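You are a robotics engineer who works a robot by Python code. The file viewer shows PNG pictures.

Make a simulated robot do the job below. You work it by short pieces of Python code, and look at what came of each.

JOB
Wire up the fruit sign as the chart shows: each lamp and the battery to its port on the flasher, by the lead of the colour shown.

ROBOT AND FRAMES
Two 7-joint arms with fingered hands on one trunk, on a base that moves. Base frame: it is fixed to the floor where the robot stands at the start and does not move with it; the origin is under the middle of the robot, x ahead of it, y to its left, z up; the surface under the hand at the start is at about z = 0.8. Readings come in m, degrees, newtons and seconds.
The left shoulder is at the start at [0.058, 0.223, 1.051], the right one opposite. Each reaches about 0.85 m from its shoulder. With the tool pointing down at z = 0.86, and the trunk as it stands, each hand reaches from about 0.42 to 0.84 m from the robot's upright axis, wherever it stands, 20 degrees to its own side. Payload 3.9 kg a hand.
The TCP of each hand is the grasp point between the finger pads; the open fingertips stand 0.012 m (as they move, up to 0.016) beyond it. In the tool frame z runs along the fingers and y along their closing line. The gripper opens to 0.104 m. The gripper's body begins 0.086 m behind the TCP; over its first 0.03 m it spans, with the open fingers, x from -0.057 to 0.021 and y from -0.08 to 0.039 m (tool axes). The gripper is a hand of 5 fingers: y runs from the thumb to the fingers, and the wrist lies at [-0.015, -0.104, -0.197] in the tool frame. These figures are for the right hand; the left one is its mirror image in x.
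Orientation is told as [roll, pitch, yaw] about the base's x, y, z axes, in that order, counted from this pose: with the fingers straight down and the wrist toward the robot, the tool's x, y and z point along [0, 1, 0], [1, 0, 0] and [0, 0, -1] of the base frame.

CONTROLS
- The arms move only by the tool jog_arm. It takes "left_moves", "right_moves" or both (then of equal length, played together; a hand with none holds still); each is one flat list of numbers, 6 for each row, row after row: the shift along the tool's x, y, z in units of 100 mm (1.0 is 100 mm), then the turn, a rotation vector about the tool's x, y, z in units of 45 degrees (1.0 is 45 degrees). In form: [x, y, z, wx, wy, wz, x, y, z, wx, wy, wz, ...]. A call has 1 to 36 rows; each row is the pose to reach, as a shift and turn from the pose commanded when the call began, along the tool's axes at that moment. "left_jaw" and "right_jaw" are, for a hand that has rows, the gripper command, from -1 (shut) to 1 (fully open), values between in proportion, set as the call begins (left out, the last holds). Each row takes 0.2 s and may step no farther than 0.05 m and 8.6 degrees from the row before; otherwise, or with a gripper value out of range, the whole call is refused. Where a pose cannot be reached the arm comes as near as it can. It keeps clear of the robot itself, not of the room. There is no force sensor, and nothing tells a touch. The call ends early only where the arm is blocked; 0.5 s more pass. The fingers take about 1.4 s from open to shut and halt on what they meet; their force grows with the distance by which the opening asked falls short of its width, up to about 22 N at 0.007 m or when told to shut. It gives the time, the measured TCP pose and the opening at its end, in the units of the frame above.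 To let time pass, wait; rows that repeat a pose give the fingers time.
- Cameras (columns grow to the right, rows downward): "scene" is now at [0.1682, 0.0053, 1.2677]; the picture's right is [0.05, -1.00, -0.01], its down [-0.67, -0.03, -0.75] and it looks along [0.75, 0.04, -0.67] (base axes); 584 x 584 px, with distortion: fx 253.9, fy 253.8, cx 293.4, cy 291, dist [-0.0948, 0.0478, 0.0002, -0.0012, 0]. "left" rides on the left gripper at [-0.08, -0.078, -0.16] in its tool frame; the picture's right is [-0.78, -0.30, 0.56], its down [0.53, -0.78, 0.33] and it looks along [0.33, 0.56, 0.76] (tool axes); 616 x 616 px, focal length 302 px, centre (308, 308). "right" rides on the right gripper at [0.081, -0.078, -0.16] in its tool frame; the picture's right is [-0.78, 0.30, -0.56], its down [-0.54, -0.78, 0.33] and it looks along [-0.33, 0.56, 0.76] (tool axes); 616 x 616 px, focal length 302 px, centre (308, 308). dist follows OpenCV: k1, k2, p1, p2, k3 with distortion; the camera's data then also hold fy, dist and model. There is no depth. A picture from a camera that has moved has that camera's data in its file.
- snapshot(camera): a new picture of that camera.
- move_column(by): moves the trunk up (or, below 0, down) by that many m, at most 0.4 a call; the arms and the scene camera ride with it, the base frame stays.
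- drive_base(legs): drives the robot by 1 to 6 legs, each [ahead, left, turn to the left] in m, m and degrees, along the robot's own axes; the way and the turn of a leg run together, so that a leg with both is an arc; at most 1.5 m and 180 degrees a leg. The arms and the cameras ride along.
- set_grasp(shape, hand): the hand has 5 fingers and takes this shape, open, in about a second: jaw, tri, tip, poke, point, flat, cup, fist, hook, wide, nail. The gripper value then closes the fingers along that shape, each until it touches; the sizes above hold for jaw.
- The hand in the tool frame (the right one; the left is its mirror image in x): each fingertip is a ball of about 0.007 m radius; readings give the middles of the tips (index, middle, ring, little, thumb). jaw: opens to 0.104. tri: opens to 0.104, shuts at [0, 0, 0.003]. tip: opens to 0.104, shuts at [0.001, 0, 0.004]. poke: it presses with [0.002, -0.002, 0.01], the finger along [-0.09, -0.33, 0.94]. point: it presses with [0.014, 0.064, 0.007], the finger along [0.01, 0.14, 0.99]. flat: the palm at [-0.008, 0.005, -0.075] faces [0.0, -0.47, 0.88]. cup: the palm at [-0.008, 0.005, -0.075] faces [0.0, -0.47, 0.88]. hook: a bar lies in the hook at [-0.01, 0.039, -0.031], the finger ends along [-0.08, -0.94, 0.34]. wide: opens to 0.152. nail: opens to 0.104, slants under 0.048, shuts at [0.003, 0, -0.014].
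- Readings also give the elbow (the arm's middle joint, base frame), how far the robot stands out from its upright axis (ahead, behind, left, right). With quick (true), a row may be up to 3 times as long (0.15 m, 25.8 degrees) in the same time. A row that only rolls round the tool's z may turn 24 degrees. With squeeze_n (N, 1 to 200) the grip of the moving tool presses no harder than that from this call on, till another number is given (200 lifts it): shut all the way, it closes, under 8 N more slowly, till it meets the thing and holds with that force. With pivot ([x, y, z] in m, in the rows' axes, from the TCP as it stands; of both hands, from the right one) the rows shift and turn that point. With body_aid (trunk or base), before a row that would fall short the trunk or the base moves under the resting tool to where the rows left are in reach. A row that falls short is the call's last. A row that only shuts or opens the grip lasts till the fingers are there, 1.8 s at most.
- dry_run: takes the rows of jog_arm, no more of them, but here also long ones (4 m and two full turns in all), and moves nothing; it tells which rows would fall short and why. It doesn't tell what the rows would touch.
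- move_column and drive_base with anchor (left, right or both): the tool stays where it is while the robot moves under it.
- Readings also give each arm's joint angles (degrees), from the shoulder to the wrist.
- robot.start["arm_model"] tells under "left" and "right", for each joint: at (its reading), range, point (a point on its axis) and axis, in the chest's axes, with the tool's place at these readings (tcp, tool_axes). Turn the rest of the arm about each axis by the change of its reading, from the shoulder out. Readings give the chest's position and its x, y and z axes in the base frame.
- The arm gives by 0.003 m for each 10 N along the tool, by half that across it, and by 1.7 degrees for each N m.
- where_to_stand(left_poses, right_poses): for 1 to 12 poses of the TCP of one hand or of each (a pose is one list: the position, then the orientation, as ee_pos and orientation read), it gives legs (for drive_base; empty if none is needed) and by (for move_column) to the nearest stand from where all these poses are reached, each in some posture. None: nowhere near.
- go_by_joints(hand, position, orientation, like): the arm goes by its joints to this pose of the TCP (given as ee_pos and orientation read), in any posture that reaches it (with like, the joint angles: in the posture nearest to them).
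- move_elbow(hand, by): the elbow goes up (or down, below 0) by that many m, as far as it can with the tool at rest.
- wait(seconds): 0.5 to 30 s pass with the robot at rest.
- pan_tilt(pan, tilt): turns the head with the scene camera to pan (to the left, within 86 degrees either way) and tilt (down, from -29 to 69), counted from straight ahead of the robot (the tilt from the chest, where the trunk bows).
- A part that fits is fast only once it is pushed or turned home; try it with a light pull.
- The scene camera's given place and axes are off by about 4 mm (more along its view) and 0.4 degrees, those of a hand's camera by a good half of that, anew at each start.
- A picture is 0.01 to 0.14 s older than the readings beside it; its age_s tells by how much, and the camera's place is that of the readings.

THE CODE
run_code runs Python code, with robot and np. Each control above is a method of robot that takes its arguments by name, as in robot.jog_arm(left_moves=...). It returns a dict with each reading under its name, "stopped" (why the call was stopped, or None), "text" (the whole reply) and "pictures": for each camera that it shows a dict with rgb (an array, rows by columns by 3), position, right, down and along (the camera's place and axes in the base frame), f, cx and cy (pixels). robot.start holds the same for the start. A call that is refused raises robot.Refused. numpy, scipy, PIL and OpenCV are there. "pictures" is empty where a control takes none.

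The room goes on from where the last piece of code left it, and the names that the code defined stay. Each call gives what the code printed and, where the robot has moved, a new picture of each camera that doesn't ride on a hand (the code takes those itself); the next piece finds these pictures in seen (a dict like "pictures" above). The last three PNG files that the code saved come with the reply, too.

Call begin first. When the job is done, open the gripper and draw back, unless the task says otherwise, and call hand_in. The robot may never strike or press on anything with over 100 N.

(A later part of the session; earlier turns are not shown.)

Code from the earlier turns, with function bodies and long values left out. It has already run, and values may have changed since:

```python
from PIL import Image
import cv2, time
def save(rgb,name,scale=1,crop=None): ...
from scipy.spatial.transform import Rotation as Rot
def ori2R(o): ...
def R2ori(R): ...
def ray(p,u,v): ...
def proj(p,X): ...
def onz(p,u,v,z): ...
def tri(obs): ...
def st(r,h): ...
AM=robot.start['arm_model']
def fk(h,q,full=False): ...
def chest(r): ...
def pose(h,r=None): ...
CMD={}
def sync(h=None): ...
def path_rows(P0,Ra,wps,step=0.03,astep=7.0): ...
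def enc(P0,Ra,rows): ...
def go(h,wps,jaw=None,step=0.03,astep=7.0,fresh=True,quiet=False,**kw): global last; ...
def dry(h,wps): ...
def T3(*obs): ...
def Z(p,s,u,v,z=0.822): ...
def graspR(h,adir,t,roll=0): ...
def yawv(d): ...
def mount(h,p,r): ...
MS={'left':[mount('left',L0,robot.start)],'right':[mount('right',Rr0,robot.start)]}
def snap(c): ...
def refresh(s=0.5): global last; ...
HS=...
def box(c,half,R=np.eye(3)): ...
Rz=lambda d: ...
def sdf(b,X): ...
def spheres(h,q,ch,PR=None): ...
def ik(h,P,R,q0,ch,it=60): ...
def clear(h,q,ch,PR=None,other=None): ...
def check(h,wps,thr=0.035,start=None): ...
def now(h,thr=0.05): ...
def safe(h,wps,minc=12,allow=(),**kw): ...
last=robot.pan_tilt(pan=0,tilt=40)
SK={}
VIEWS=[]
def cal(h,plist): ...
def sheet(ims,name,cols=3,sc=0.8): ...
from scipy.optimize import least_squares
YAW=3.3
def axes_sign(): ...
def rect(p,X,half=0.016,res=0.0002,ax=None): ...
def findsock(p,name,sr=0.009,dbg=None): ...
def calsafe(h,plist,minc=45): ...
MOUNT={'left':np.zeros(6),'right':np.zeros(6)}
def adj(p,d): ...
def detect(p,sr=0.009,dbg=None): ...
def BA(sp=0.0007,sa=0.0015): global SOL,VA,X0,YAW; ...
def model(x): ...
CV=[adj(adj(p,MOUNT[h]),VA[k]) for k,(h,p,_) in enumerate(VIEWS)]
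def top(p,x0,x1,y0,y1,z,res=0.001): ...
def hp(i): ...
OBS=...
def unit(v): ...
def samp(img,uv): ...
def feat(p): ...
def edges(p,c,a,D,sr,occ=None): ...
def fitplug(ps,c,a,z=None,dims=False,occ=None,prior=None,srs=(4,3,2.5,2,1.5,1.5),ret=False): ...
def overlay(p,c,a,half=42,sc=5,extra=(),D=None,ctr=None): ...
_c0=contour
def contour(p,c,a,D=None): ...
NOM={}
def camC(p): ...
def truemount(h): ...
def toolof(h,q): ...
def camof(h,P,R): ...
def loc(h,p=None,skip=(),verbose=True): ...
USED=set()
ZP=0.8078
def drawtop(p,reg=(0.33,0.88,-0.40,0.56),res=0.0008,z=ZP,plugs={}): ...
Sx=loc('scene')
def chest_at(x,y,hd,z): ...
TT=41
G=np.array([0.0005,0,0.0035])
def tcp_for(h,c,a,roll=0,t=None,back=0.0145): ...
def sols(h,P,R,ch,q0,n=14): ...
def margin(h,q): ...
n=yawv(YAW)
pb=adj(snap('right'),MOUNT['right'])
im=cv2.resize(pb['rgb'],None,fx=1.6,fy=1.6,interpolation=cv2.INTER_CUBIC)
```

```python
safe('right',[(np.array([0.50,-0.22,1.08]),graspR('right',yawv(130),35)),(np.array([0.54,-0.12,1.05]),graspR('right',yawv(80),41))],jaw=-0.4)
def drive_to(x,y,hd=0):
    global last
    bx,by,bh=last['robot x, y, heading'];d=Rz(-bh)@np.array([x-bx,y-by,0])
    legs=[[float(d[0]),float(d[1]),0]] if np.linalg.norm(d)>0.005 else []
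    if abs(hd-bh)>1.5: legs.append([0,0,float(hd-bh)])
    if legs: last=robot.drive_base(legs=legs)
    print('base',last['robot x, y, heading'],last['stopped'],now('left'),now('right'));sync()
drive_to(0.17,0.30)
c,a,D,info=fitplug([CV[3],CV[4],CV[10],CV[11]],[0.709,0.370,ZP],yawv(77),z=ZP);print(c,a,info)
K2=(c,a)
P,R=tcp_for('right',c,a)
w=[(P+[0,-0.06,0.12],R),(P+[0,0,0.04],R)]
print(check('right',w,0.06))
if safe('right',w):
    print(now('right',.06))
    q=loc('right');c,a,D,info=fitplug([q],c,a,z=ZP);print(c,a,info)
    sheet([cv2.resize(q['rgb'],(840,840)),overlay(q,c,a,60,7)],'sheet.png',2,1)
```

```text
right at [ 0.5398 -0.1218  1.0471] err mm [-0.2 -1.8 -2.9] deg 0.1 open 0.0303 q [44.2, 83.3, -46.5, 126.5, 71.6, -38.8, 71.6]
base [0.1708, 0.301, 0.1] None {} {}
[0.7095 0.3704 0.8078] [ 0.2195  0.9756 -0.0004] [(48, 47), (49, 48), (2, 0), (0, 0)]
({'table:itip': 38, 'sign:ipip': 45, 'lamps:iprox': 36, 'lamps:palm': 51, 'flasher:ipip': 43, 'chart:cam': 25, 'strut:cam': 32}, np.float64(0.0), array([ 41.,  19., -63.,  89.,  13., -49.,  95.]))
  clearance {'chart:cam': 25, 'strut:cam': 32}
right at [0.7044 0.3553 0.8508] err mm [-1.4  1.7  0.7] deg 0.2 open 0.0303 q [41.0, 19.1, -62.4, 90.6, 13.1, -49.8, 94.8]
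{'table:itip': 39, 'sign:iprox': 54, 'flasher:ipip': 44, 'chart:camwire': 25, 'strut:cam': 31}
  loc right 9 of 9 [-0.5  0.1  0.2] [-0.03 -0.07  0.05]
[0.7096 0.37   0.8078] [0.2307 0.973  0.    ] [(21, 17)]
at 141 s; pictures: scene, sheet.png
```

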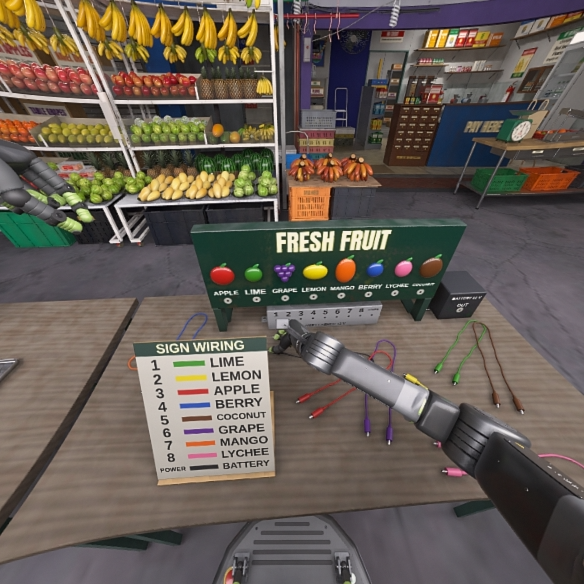

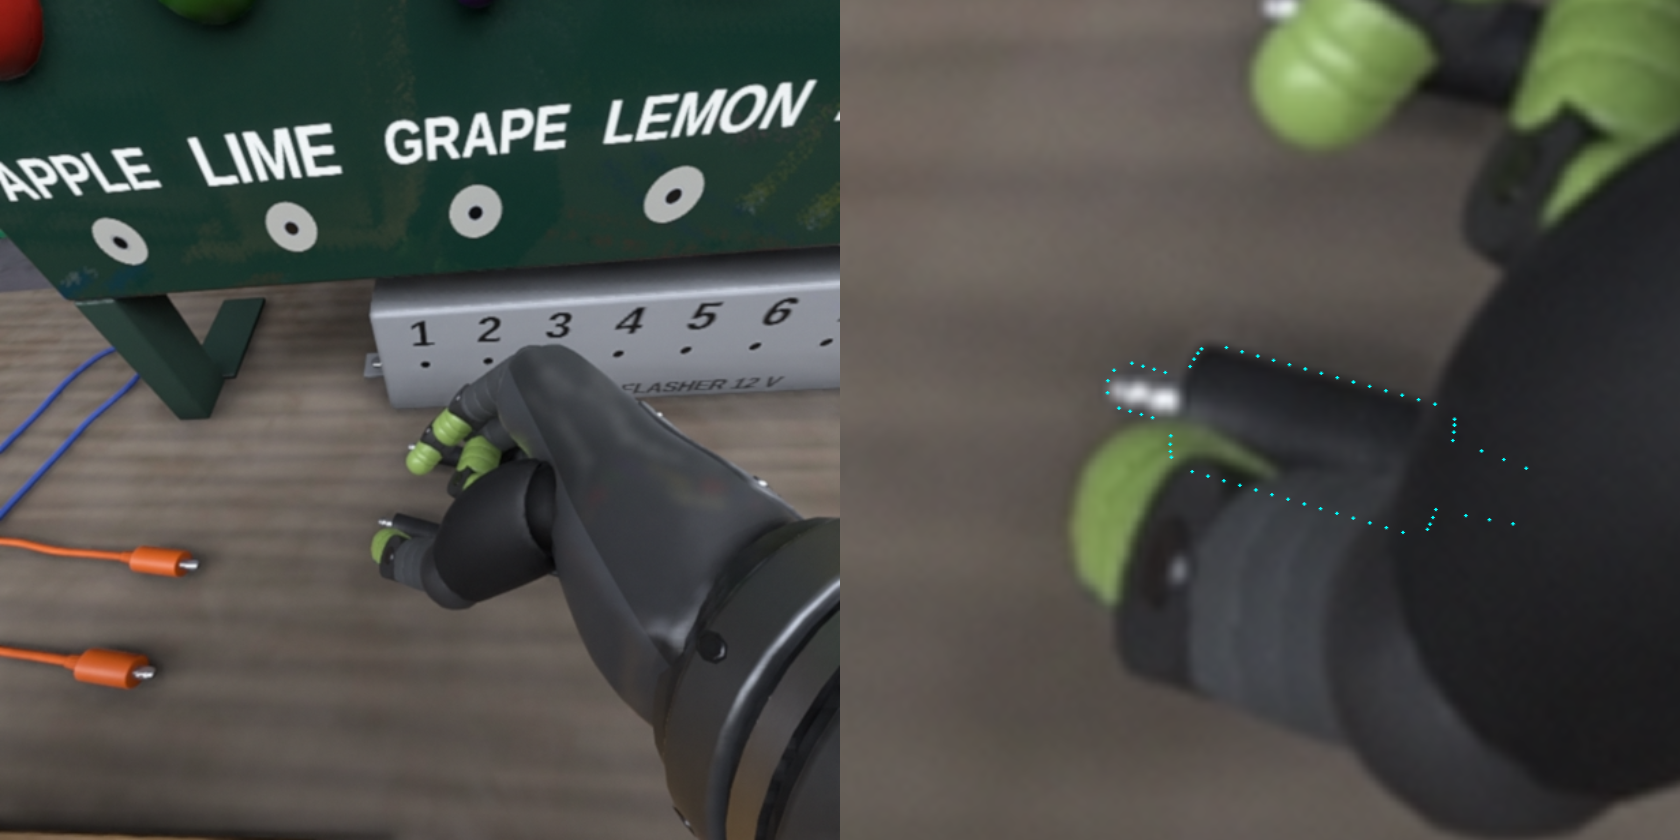

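```python
def rel(h,dP,dR=None,**kw):
    P,R=CMD[h];return go(h,[(P+np.array(dP,float),R if dR is None else dR@R)],fresh=False,**kw)
def servo(h,q,P,R,**kw):
    Pm,Rm=toolof(h,q);return rel(h,P-Pm,R@Rm.T,**kw)
def tips(h,q=None):
    P,R=toolof(h,q) if q else pose(h);f=np.array(last[h+'_fingertips']);return P+R@f[0],P+R@f[4]
c,a=K2
servo('right',q,P+[0,0,0.012],R,step=0.015)
q1=loc('right');print('tool err',(toolof('right',q1)[0]-P)*1000)
c,a,D,info=fitplug([q1],c,a,z=ZP);print(c,a,info)
o1=overlay(q1,c,a,50,6,[(x,(255,0,0)) for x in tips('right',q1)])
P,R=tcp_for('right',c,a)
servo('right',q1,P+[0,0,0.0005],R,step=0.006)
q2=loc('right');print('tool err',(toolof('right',q2)[0]-P)*1000,tips('right',q2))
o2=overlay(q2,c,a,50,6,[(x,(255,0,0)) for x in tips('right',q2)])
sheet([o1,o2],'sheet.png',2,1)
```

```text
right at [0.7048 0.354  0.8208] err mm [-1.8  2.  -0.5] deg 0.4 open 0.0303 q [38.8, 18.2, -62.5, 86.3, 10.9, -45.4, 94.7]
  loc right 10 of 10 [ 0.6 -0.4 -0.3] [-0.07 -0.08  0.03]
tool err [-0.0341  0.1698 11.0787]
[0.7097 0.3701 0.8078] [0.2334 0.9724 0.    ] [(29, 27)]
right at [0.704  0.3527 0.8117] err mm [-2.5  1.1  0.9] deg 0.4 open 0.0304 q [37.5, 17.4, -62.0, 85.2, 8.4, -44.6, 95.7]
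  loc right 10 of 10 [ 0.9 -0.   0.6] [-0.06 -0.02  0.02]
tool err [ 0.427  -0.2564  1.8827] (array([0.7278, 0.352 , 0.8094]), array([0.6849, 0.362 , 0.8097]))
at 143 s; pictures: scene, sheet.png
```

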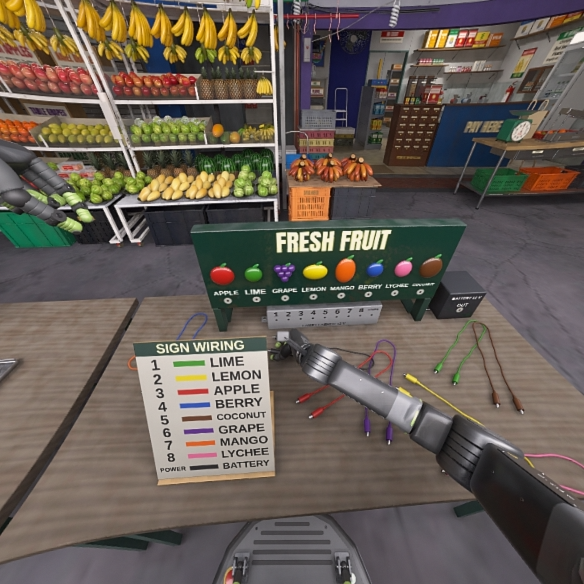

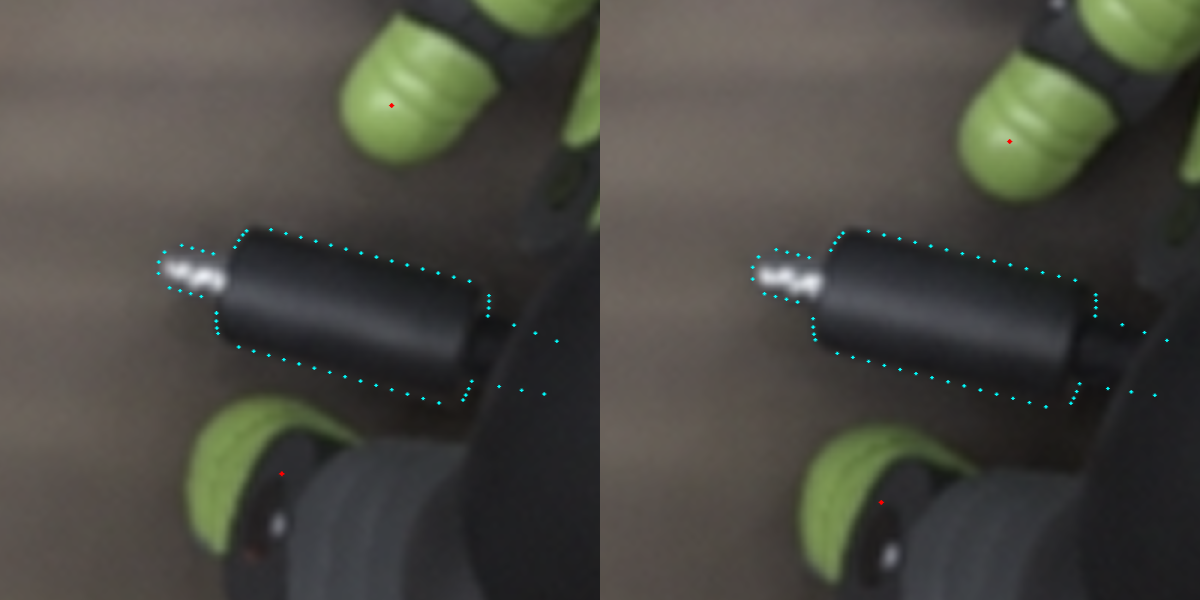

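```python
rel('right',[0,0,-0.0015])
q3=loc('right');print('tool err',(toolof('right',q3)[0]-P)*1000,last['right_fingertips'][0],last['right_fingertips'][4])
rel('right',[0,0,0],jaw=-1,squeeze_n=200)
refresh()
q4=loc('right');print('tool err',(toolof('right',q4)[0]-P)*1000,last['right_opening'],last['right_fingertips'][0],last['right_fingertips'][4])
Pt,Rt=toolof('right',q4);IH=(Rt.T@(c-Pt),Rt.T@a);print('in hand',IH)
o1=overlay(q4,c,a,50,6)
rel('right',[0,0,0.025],step=0.008)
q5=loc('right');Pt,Rt=toolof('right',q5)
o2=overlay(q5,Pt+Rt@IH[0],Rt@IH[1],50,6);print(last['right_opening'],last['right_fingertips'][0],last['right_fingertips'][4])
sheet([o1,o2],'sheet.png',2,1)
```

```text
right at [0.7041 0.3527 0.8115] err mm [-2.4  1.1  2.2] deg 0.6 open 0.0315 q [37.5, 17.4, -62.0, 85.0, 8.4, -44.5, 95.7]
  loc right 10 of 10 [ 0.9 -0.   0.5] [-0.08 -0.02  0.02]
tool err [ 0.5392 -0.3506  1.7141] [0.0012, 0.0214, 0.0047] [0.0013, -0.0227, 0.004]
right at [0.7041 0.3527 0.8115] err mm [-2.4  1.1  2.2] deg 0.6 open 0.019 q [37.5, 17.4, -62.0, 85.1, 8.4, -44.5, 95.7]
  loc right 10 of 10 [ 0.9 -0.1  0.6] [-0.09 -0.03  0.01]
tool err [ 0.7786 -0.5905  1.8254] 0.0085 [0.0017, 0.0117, 0.0049] [0.0006, -0.0133, 0.0031]
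in hand (array([ 0.0105, -0.0009,  0.0147]), array([ 0.7529, -0.0008,  0.6581]))
right at [0.7056 0.3526 0.8342] err mm [-0.9  1.  -0.1] deg 0.3 open 0.0094 q [39.4, 18.5, -62.4, 88.5, 10.2, -47.9, 96.0]
  loc right 10 of 10 [-0.9  0.2 -0.1] [-0.17 -0.   -0.01]
0.0094 [0.0012, 0.0109, 0.0034] [0.0009, -0.0119, 0.0014]
at 146 s; pictures: scene, sheet.png
```

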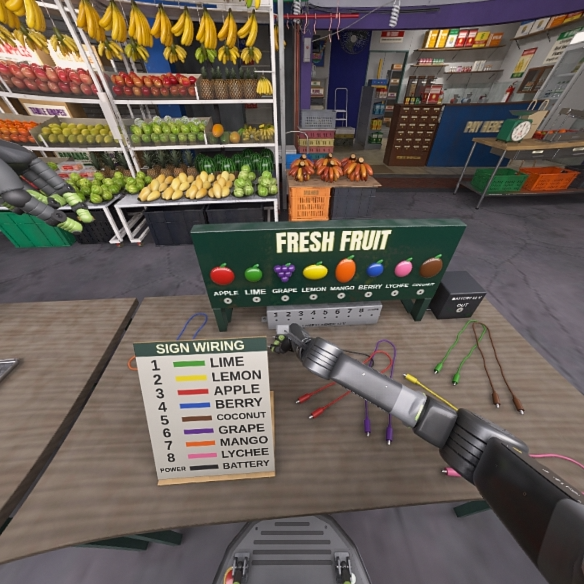

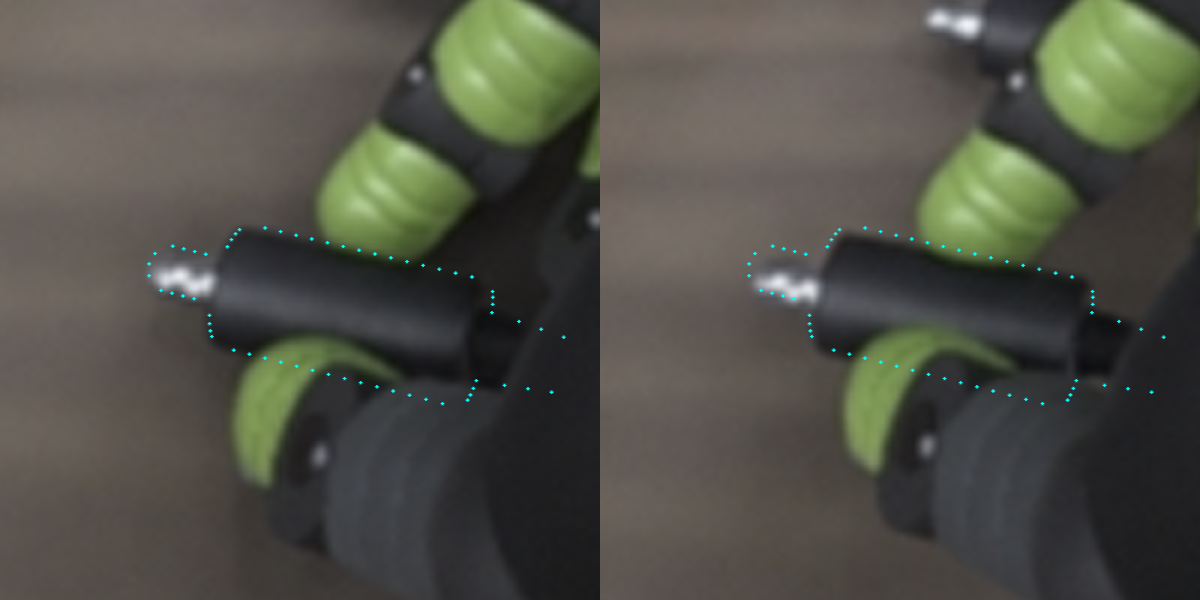

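```python
w=[(np.array([0.69,0.32,0.92]),R),(np.array([0.66,0.28,1.14]),graspR('right',yawv(70),41))]
safe('right',w,step=0.02)
Sx=loc('scene');Image.fromarray(drawtop(Sx,res=0.001)).save('top.png')
q6=loc('right');Pt,Rt=toolof('right',q6)
sheet([q6['rgb'],overlay(q6,Pt+Rt@IH[0],Rt@IH[1],50,6)],'sheet.png',2,1)
```

```text
clearance {'chart:cam': 17, 'strut:cam': 34}
right at [0.6595 0.2804 1.142 ] err mm [-0.5  0.4  2. ] deg 0.2 open 0.0098 q [65.0, 26.5, -46.0, 120.4, 38.7, -94.3, 99.1]
  loc scene 16 of 16 [-1.2 -0.2  0.1] [-0.01  0.08  0.04]
  loc right 6 of 6 [-1.  -0.2  0.9] [ 0.01 -0.11 -0.09]
at 153 s; pictures: scene, top.png, sheet.png
```

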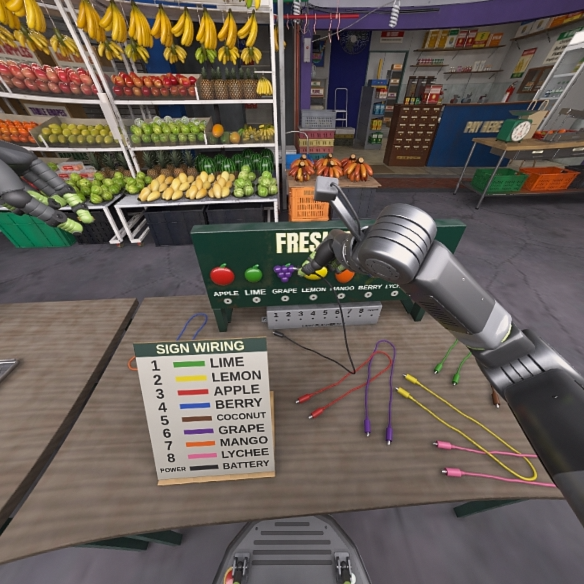

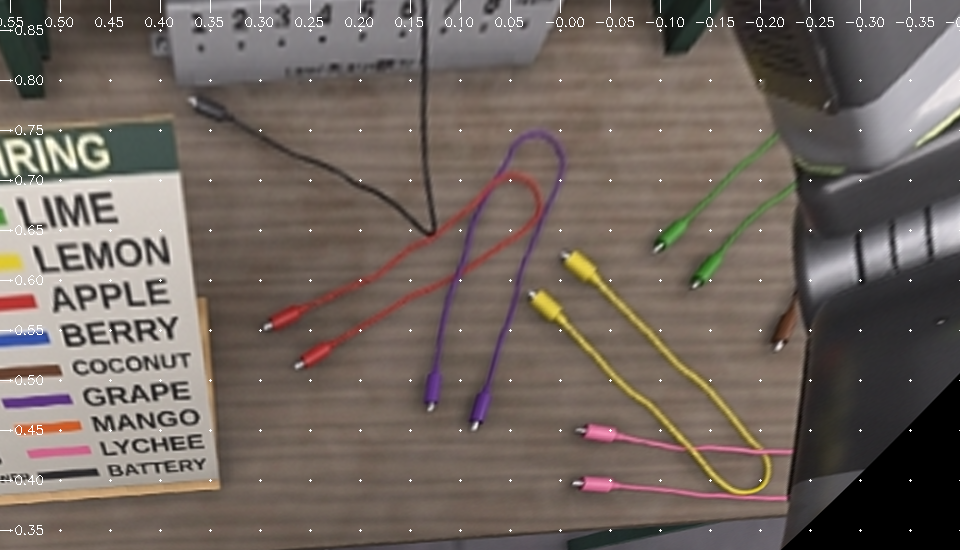

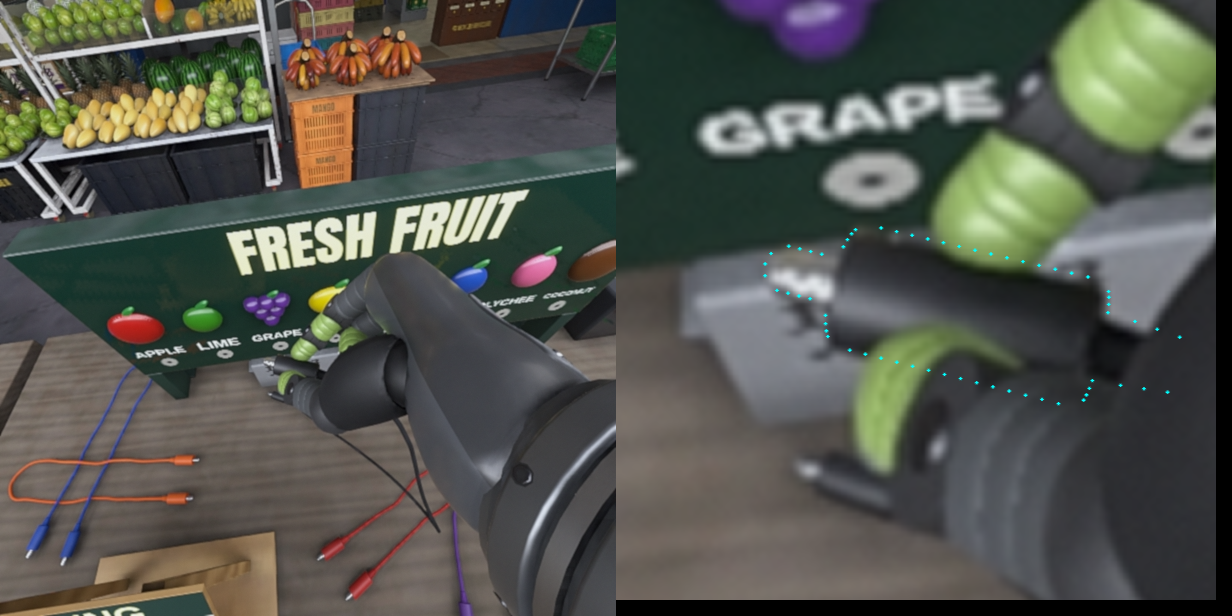

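```python
def look(name='top.png',res=0.001,reg=(0.33,0.88,-0.40,0.56),plugs={}):
    global Sx
    Sx=loc('scene',verbose=False);Image.fromarray(drawtop(Sx,reg,res=res,plugs=plugs)).save(name)
w=[(np.array([0.60,0.10,1.22]),graspR('right',yawv(65),41)),(np.array([0.56,0.0,1.26]),graspR('right',yawv(60),41))]
safe('right',w,step=0.02)
look()
```

```text
right at [ 0.5604 -0.0009  1.2591] err mm [ 0.4 -0.9 -0.9] deg 0.4 open 0.0107 q [54.1, 69.6, -1.1, 126.6, 80.8, -96.9, 85.3]
at 160 s; pictures: scene, top.png
```

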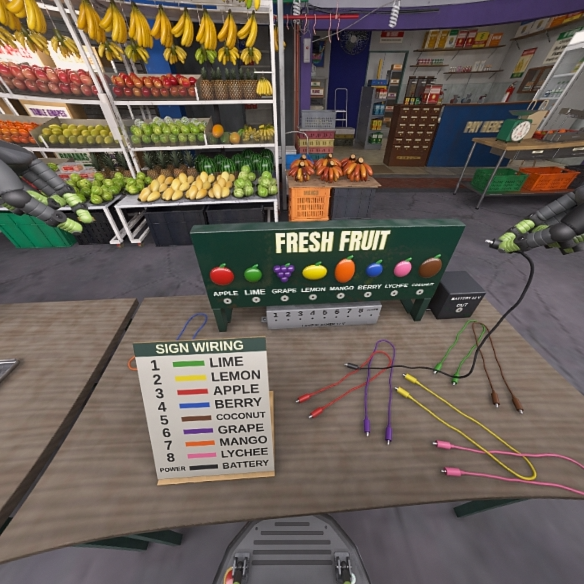

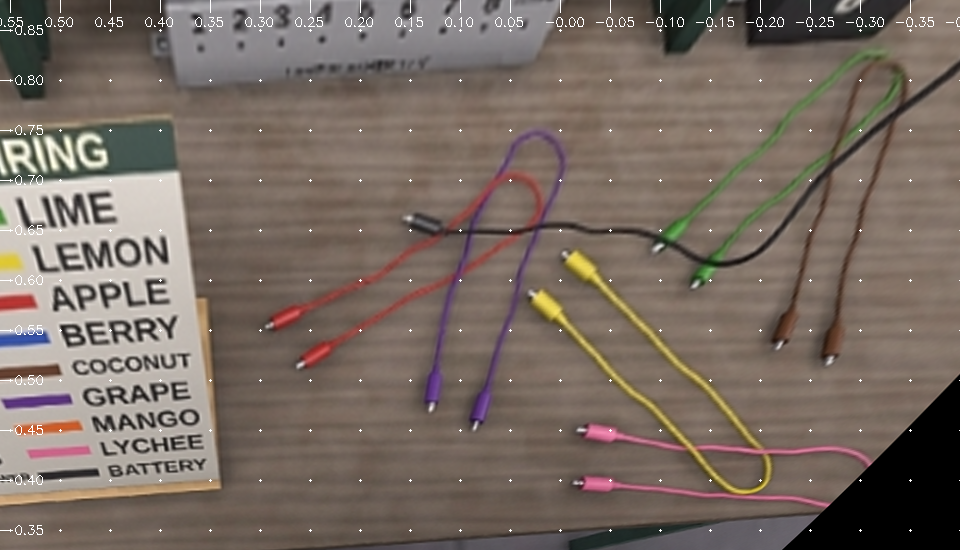

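```python
w=[(np.array([0.60,0.08,1.34]),graspR('right',yawv(70),41)),(np.array([0.70,0.26,1.35]),graspR('right',yawv(80),41))]
safe('right',w,step=0.015);refresh(1.5)
look()
q6=loc('right');save(q6['rgb'],'right.png',1.3)
```

```text
right at [0.7004 0.2619 1.348 ] err mm [ 0.4  1.9 -2. ] deg 0.4 open 0.0108 q [95.7, 24.6, -43.7, 90.4, 66.1, -92.6, 80.7]
  loc right 2 of 2 [ 0.7  1.  -0.1] [-0.06  0.04 -0.02]
at 173 s; pictures: scene, top.png, right.png
```

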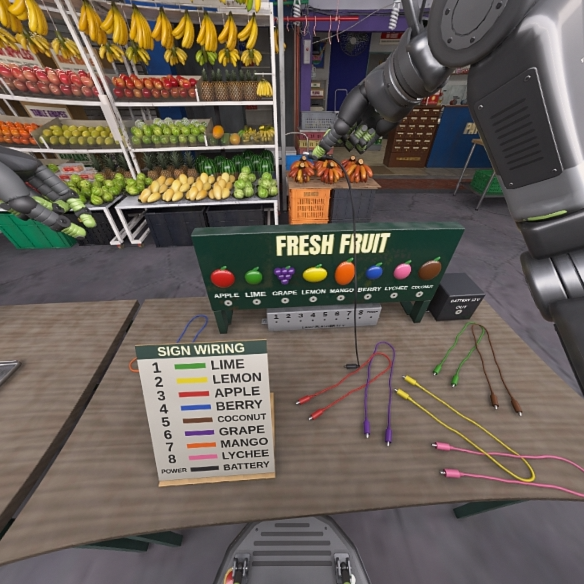

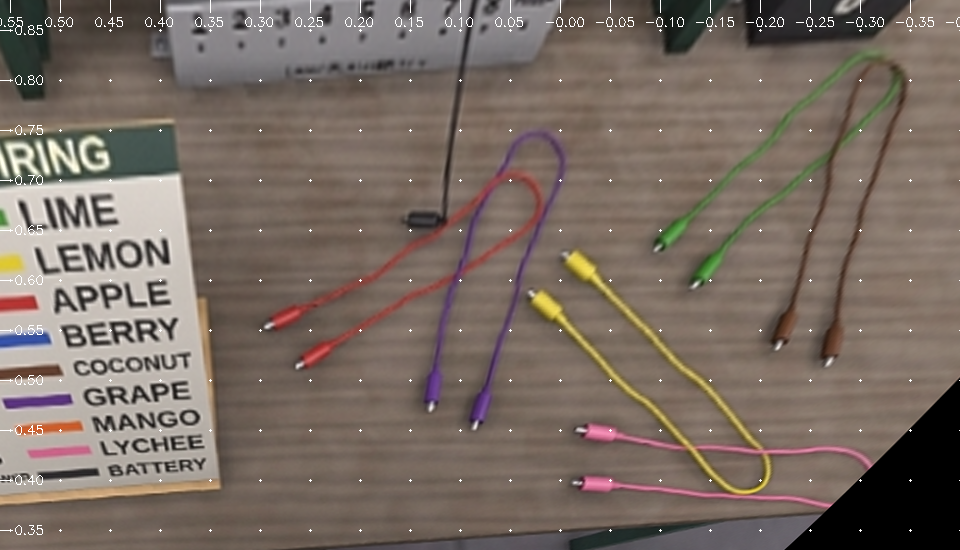

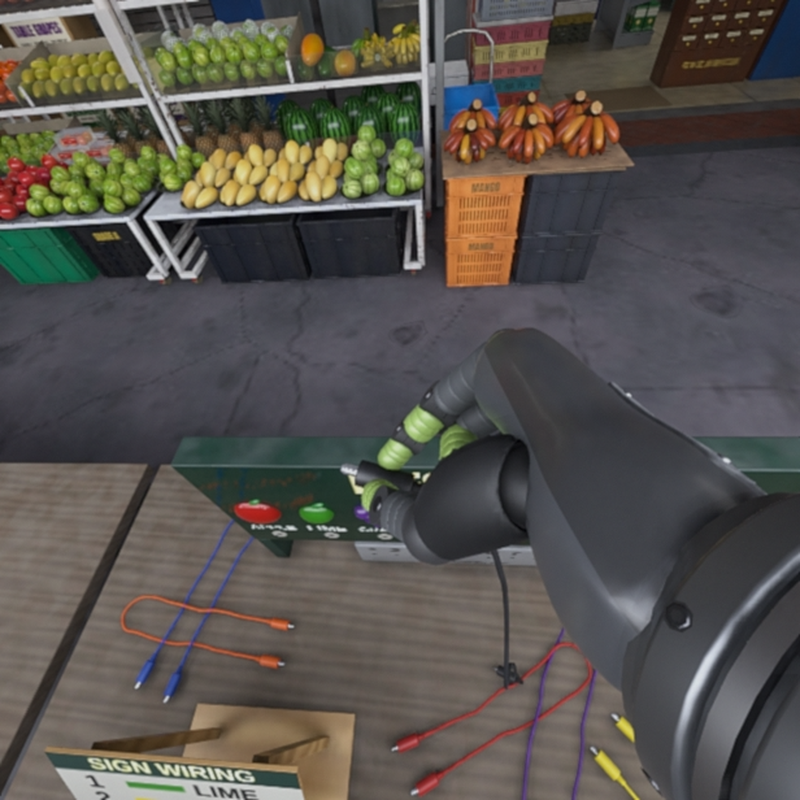

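```python
Rk=graspR('right',yawv(80),41)
safe('right',[(np.array([0.69,0.24,1.42]),Rk),(np.array([0.71,0.31,1.42]),Rk)],step=0.012);refresh(2)
Sa=snap('scene')['rgb']
safe('right',[(np.array([0.71,0.29,1.38]),Rk),(np.array([0.70,0.20,1.32]),Rk),(np.array([0.69,0.08,1.20]),Rk)],step=0.012)
look();save(Sa,'s.png',2,(200,100,500,450))
```

```text
right at [0.7096 0.3099 1.4193] err mm [-0.4 -0.1 -0.7] deg 0.4 open 0.0001 q [106.7, 13.2, -44.6, 72.8, 64.6, -94.0, 77.6]
right at [0.6915 0.079  1.2007] err mm [ 1.5 -1.   0.7] deg 0.4 open 0.0001 q [65.3, 55.0, -31.8, 105.2, 76.1, -76.2, 62.9]
at 187 s; pictures: scene, top.png, s.png
```

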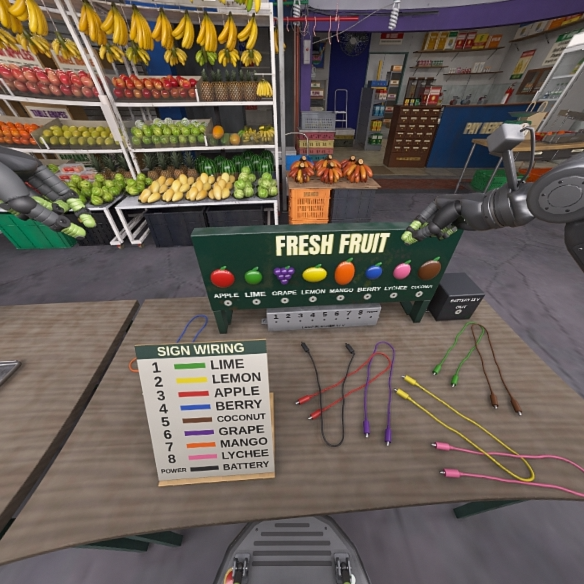

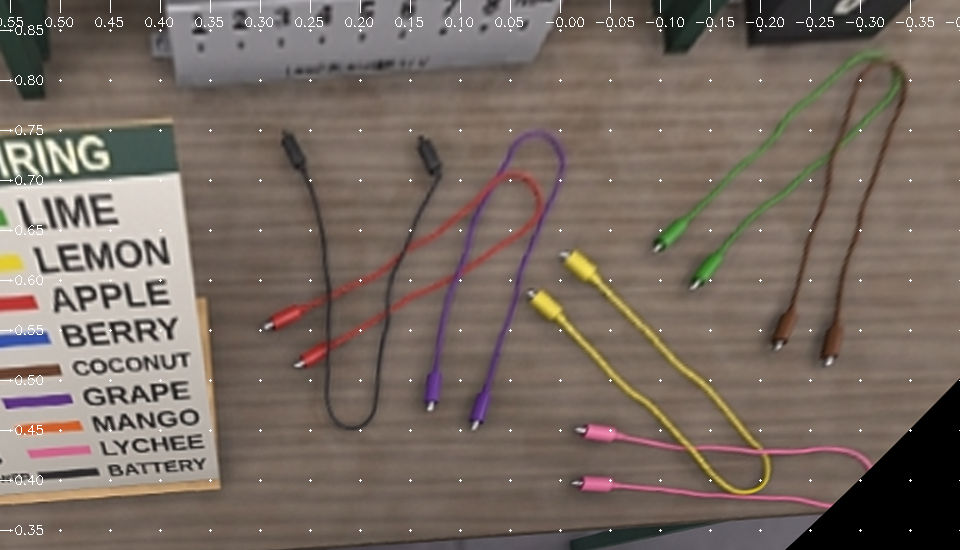

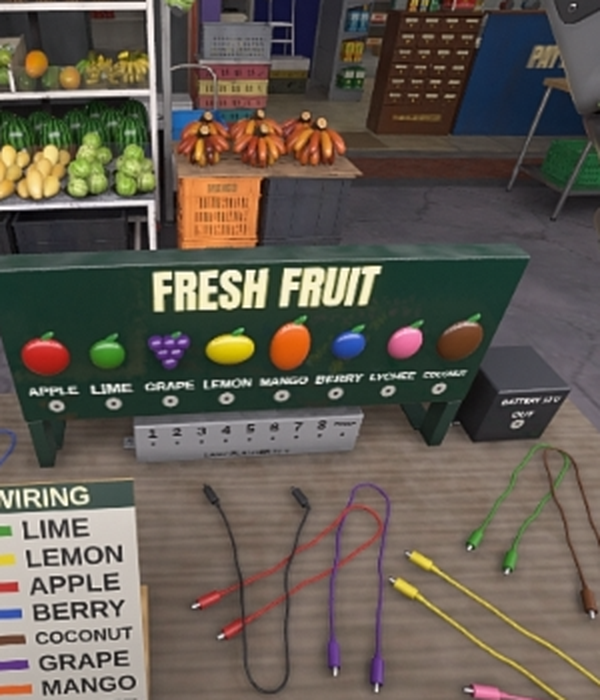

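```python
ims=[]
for qq in (q4,q5,q6):
    Pt,Rt=toolof('right',qq);ims.append(overlay(qq,Pt+Rt@IH[0],Rt@IH[1],45,6))
sheet(ims,'sheet.png',3,1)
print(last['right_fingertips'])
```

```text
[[0.0019, 0.002, 0.0038], [-0.0085, -0.002, -0.0592], [-0.0252, -0.0054, -0.0647], [-0.0374, -0.0057, -0.0713], [-0.0056, -0.0023, 0.0012]]
at 187 s; pictures: sheet.png
```

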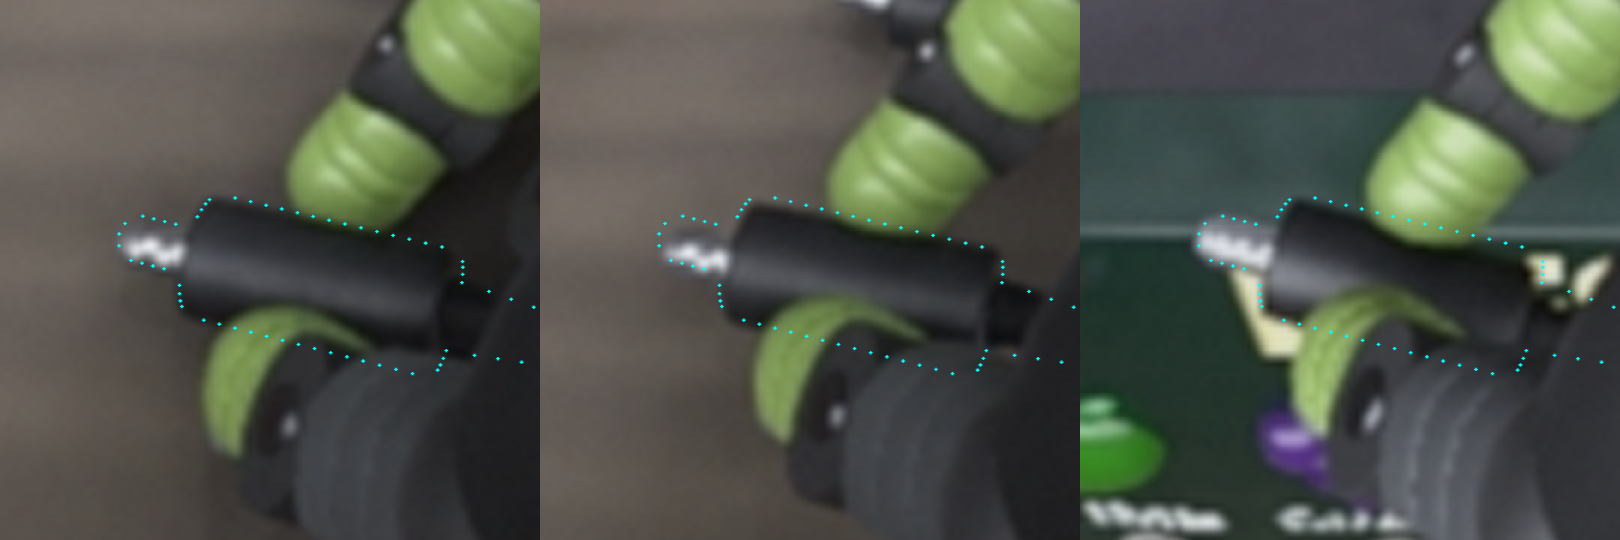

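```python
go('right',[pose('right')],jaw=-0.4)
def obs_pose(C,Tg,pix,roll,h='left'):
    t,Cm=truemount(h);dc=unit([(pix[0]-308)/301.8,(pix[1]-308)/301.8,1]);dw=unit(Tg-C)
    R1=Rot.align_vectors([dw],[dc])[0].as_matrix();Cw=Rot.from_rotvec(dw*np.radians(roll)).as_matrix()@R1
    R=Cw@Cm.T;return C-R@t,R
def blocked(C,Tg,sph,pad=0.0):
    X,r,n=sph;d=Tg-C;L=np.linalg.norm(d);d=d/L;s=np.clip((X-C)@d,0,L)
    return (np.linalg.norm(C+s[:,None]*d-X,axis=1)-r).min()
def find_obs(Tg,work,score,n=1500,lo=(0.5,0.25,0.95),hi=(0.76,0.7,1.35),ch=None,seed=0,minc=0.04,q0=None):
    rs=np.random.RandomState(seed);ch=ch or chest(last);q0=q0 if q0 is not None else last['left_joint angles'];out=[]
    W=[]
    for P,R in work:
        q,e=ik('right',P,R,last['right_joint angles'],ch,150);W.append(spheres('right',q,ch,(P,R)))
    W=(np.vstack([w[0] for w in W]),np.concatenate([w[1] for w in W]),sum([w[2] for w in W],[]))
    cand=[]
    for i in range(n*6):
        C=rs.uniform(lo,hi);pix=(rs.uniform(330,540),rs.uniform(80,420))
        if pix[0]<400 and pix[1]>220: continue
        P,R=obs_pose(C,Tg,pix,rs.uniform(-180,180))
        S=HS.copy();S[:,0]*=-1;X=P+S[:,:3]@R.T
        if min((sdf(b,X)-S[:,3]).min() for b in OBS.values())<minc: continue
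        if np.linalg.norm(X[15]-ch[0]-ch[1]@[0.038,0.222,0])>0.6: continue
        if (np.linalg.norm(X[:,None]-W[0][None],axis=2)-S[:,3][:,None]-W[1][None]).min()<minc: continue
        ln=C+np.linspace(0,.85,15)[:,None]*(Tg-C)
        if min(sdf(OBS[k],ln).min() for k in('chart','strut'))<0.02: continue
        cand.append((score(C),C,pix,P,R))
    cand.sort(key=lambda x:x[0])
    for s,C,pix,P,R in cand[:300]:
        q,e=ik('left',P,R,q0,ch,40)
        if e>1e-3 or margin('left',q)<8: continue
        cl=min(v[0] for v in clear('left',q,ch,(P,R),W).values())
        if cl<minc: continue
        out.append((s,C,pix,P,R,q,cl))
        if len(out)>=6: break
    for s,C,pix,P,R,q,cl in out: print('%.3f'%s,C,np.round(pix),P,np.round(R2ori(R)),np.round(q),'%.3f'%cl)
    return out
Tg=np.array([0.76,0.12,0.84]);n=yawv(YAW)
work=[tcp_for('right',[0.74,0.14,ZP],yawv(20)),tcp_for('right',SK['p9'],n,30),tcp_for('right',[0.74,0.14,0.85],yawv(70))]
t0=time.time();OB=find_obs(Tg,work,lambda C:np.linalg.norm(C-Tg)+0.5*(C[2]-Tg[2]),n=2500);print(time.time()-t0,last['left_joint angles'])
```

```text
right at [0.6914 0.0789 1.2008] err mm [-0.1 -0.1  0.1] deg 0.1 open 0.0316 q [65.3, 55.0, -31.8, 105.2, 76.1, -76.2, 62.9]
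0.534 [0.526  0.3067 1.1064] [401.  82.] [0.7117 0.3212 1.0719] [ 57.  14. -64.] [ 104.   18. -106.  106.   40.  -70.   14.] 0.042
0.538 [0.6258 0.3177 1.1435] [377. 137.] [0.6466 0.3408 0.9567] [-17.  21. -27.] [ 85.  29. -91.  87.  89. -64.  39.] 0.044
0.541 [0.7138 0.3354 1.1545] [377. 113.] [0.6097 0.2958 1.0013] [-48.  56. -13.] [ 82.  27. -88.  78. 117. -71.  67.] 0.042
0.546 [0.5433 0.2753 1.1354] [484. 185.] [0.7254 0.2633 1.0848] [ 47.   1. -70.] [ 102.   17. -101.  100.   44.  -56.   16.] 0.042
0.549 [0.5327 0.2556 1.139 ] [453. 134.] [0.7024 0.3016 1.0684] [ 41.   6. -52.] [ 102.   15. -101.  100.   50.  -73.   28.] 0.057
0.549 [0.5593 0.3133 1.1314] [349. 153.] [0.6699 0.3452 0.9809] [ 10.  10. -49.] [ 89.  27. -93.  96.  70. -65.  21.] 0.045
16.834134578704834 [109.7, 76.8, -67.1, 110.4, 98.9, -81.7, 58.2]
at 189 s; pictures: scene
```

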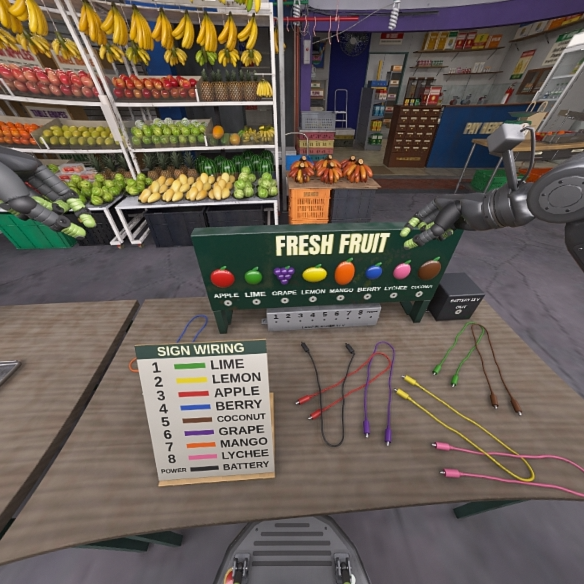

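```python
_,C,pix,PL,RL,qL,_=OB[1];PL=PL+[0.0,0,0.05]
w=[(PL+[0,0.05,0.2],RL),(PL,RL)]
print(check('left',w,0.08))
ok=safe('left',w[:1],minc=35);print(now('left',.1))
if ok: safe('left',w[1:],minc=35);print(now('left',.1))
qL=loc('left');save(qL['rgb'],'left.png',1.5)
c,a,D,info=fitplug([qL,Sx],[0.742,0.137,ZP],yawv(20),z=ZP);print(c,a,info)
sheet([overlay(qL,c,a,30,8),overlay(Sx,c,a,20,12)],'sheet.png',2,1)
```

```text
({'sign:imcp': 78, 'sign:palm': 63, 'lamps:imcp': 60, 'lamps:palm': 44, 'chart:tip': 44, 'chart:palm2': 68, 'strut:tip': 49}, np.float64(0.0), array([ 87.,  29., -86.,  88.,  90., -71.,  39.]))
left at [0.6447 0.3905 1.207 ] err mm [-1.9 -0.3  0.3] deg 0.2 open 0.0136 q [105.3, 30.9, -76.5, 80.1, 104.9, -91.5, 34.8]
{}
left at [0.6488 0.3424 1.008 ] err mm [2.2 1.6 1.3] deg 0.2 open 0.0136 q [86.5, 29.1, -84.6, 88.3, 89.4, -71.9, 39.5]
{'sign:imcp': 78, 'sign:palm': 62, 'lamps:imcp': 58, 'lamps:palm': 42, 'chart:tmcp': 50, 'chart:palm2': 71, 'strut:tip': 51}
  loc left 11 of 11 [ 0.3  1.  -1.2] [-0.02  0.08  0.02]
[0.7359 0.1365 0.8078] [ 0.9054  0.4245 -0.    ] [(49, 47), (49, 49)]
at 194 s; pictures: scene, left.png, sheet.png
```

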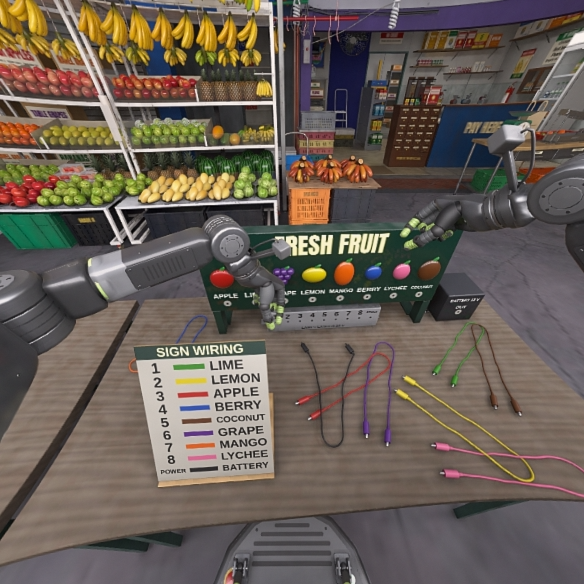

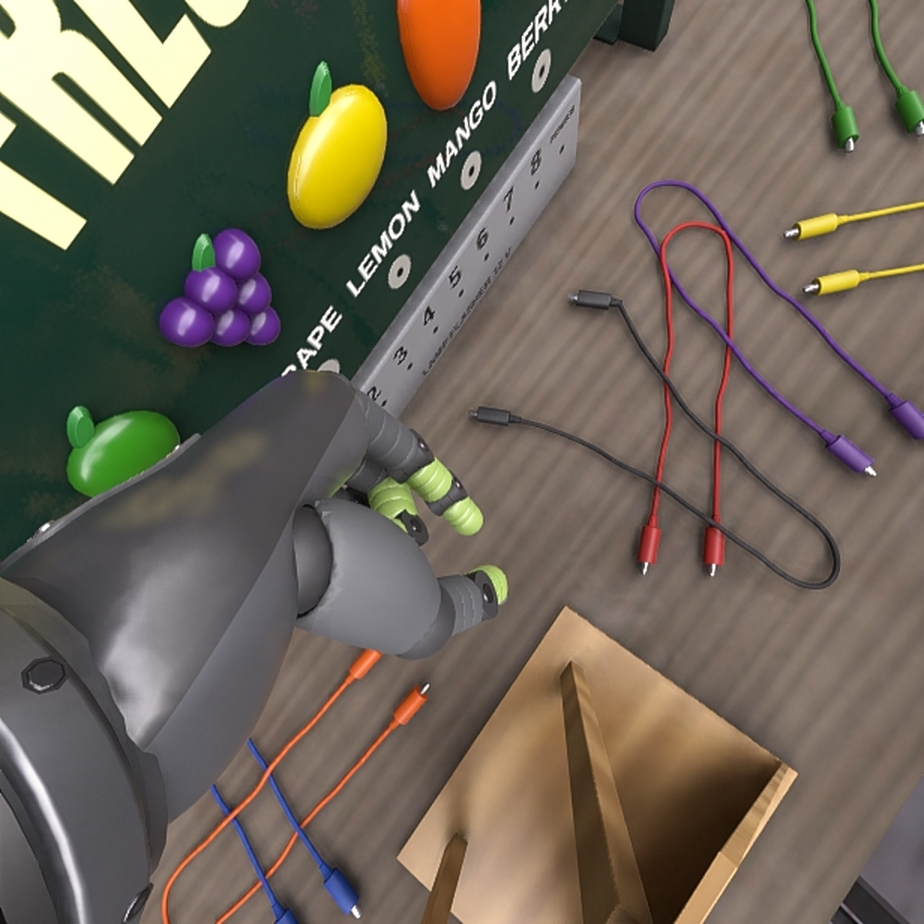

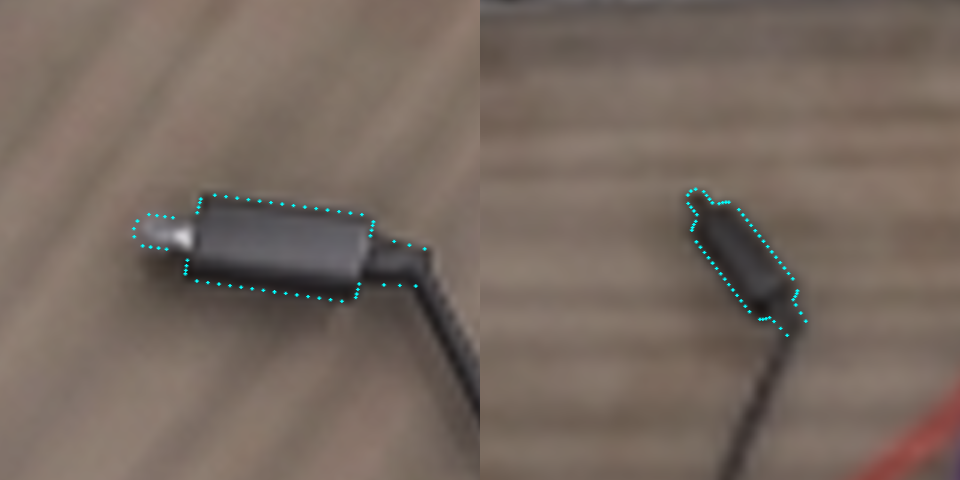

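```python
def jawfor(w): return float(np.interp(w,[0,0.015,0.031,0.098],[-1,-0.68,-0.4,1]))
def occl(h,q):
    """spheres of the thumb and index that may hide the plug"""
    P,R=toolof(h,q);f=np.array(last[h+'_fingertips']);m=np.array([-1 if h=='left' else 1,1,1])
    i,t=f[0],f[4]
    S=[(i,.0075),(i+m*[0.001,0.006,-0.008],.008),(i+m*[0.002,0.012,-0.016],.009),(t,.0095),(t+m*[0.001,-0.006,-0.006],.0105),(t+m*[0.001,-0.012,-0.012],.0115),(t+m*[0.002,-0.018,-0.02],.012),(t+m*[0.002,-0.022,-0.03],.012),
       (m*[.003,-.036,-.055],.0165),(m*[.003,-.03,-.072],.021),(m*[0,-.03,-.09],.024)]
    return [P+R@s[0] for s in S],[s[1] for s in S]
def hover(c,a,roll=4,t=None,via=(),w=0.026,h='right',hz=0.018,**kw):
    P,R=tcp_for(h,c,a,roll if h=='right' else -roll,t)
    return safe(h,list(via)+[(P+[0,0,0.07],R),(P+[0,0,hz],R)],jaw=jawfor(w),allow=('table:itip','table:ttip','table:idip','table:tip'),**kw)
def grab(c,a,roll=4,t=None,press=0.002,sq=8,h='right',show=True):
    global IH,qg
    roll=roll if h=='right' else -roll
    q=loc(h);c,a,D,info=fitplug([q],c,a,z=ZP,occ=occl(h,q));print('  plug',c,a,info)
    ims=[overlay(q,c,a,45,5)]
    P,R=tcp_for(h,c,a,roll,t)
    servo(h,q,P+[0,0,0.005],R,step=0.008,quiet=True)
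    q=loc(h);c,a,D,info=fitplug([q],c,a,z=ZP,occ=occl(h,q));print('  plug',c,a,info)
    P,R=tcp_for(h,c,a,roll,t)
    servo(h,q,P+[0,0,0.002],R,step=0.008,jaw=jawfor(0.019),quiet=True)
    rel(h,[0,0,-0.0015-press],quiet=True)
    q=loc(h,verbose=False);print('  tool err before closing',np.round((toolof(h,q)[0]-P)*1000,1));ims.append(overlay(q,c,a,45,5))
    rel(h,[0,0,0],jaw=-1,squeeze_n=sq,quiet=True);refresh(1.0)
    q=qg=loc(h,verbose=False);Pt,Rt=toolof(h,q);print('  tool err closed',np.round((Pt-P)*1000,1),'open',last[h+'_opening'])
    c,a,D,info=fitplug([q],c,a,z=ZP,occ=occl(h,q));IH=(Rt.T@(c-Pt),Rt.T@a);print('  in hand',IH,info);ims.append(overlay(q,c,a,45,5))
    return ims
def inhand_img(h='right',q=None,**kw):
    q=q or adj(snap(h),MOUNT[h]);Pt,Rt=toolof(h,q);return overlay(q,Pt+Rt@IH[0],Rt@IH[1],45,5,**kw)
if hover(c,a,via=[(np.array([0.68,0.08,1.0]),graspR('right',yawv(40),41))]):
    ims=grab(c,a)
    rel('right',[0,0,0.02],step=0.008)
    for k in range(3):
        ims.append(inhand_img());print(last['right_opening'],last['right_fingertips'][0],last['right_fingertips'][4])
        if k<2: refresh(20)
    sheet(ims,'sheet.png',3,1)
    qL=loc('left');save(qL['rgb'],'left.png',3,(300,100,616,350))
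```

```text
clearance {'table:itip': 15}
right at [0.7203 0.1308 0.8287] err mm [-0.1  1.8  0.6] deg 0.5 open 0.0262 q [31.2, 29.6, -54.2, 97.0, -6.7, -77.1, 134.3]
  loc right 11 of 11 [-1.1 -0.2  0.3] [-0.03  0.14 -0.09]
  plug [0.7359 0.1369 0.8078] [ 0.9044  0.4267 -0.    ] [(15, 15)]
  loc right 10 of 10 [ 0.9 -0.9  0. ] [-0.12 -0.05 -0.02]
  plug [0.7359 0.1368 0.8078] [ 0.9093  0.416  -0.    ] [(12, 11)]
  tool err before closing [ 0.5 -0.1  2.4]
  tool err closed [ 1.6 -1.5  2.2] open 0.0082
  in hand (array([ 0.0094, -0.0015,  0.0144]), array([ 0.7514, -0.0038,  0.6598])) [(16, 14)]
right at [0.7207 0.1298 0.8282] err mm [1.  1.4 0.5] deg 0.5 open 0.0065 q [31.5, 29.3, -54.3, 97.1, -6.8, -78.3, 134.9]
0.0065 [0.0015, 0.0109, 0.0047] [0.0003, -0.0135, 0.0035]
0.0075 [0.0012, 0.01, 0.0044] [-0.0003, -0.0146, 0.0038]
0.0075 [0.0012, 0.0108, 0.0038] [-0.0002, -0.0125, 0.003]
  loc left 11 of 11 [ 0.   2.6 -0.4] [-0.09  0.04  0.  ]
at 244 s; pictures: scene, sheet.png, left.png
```

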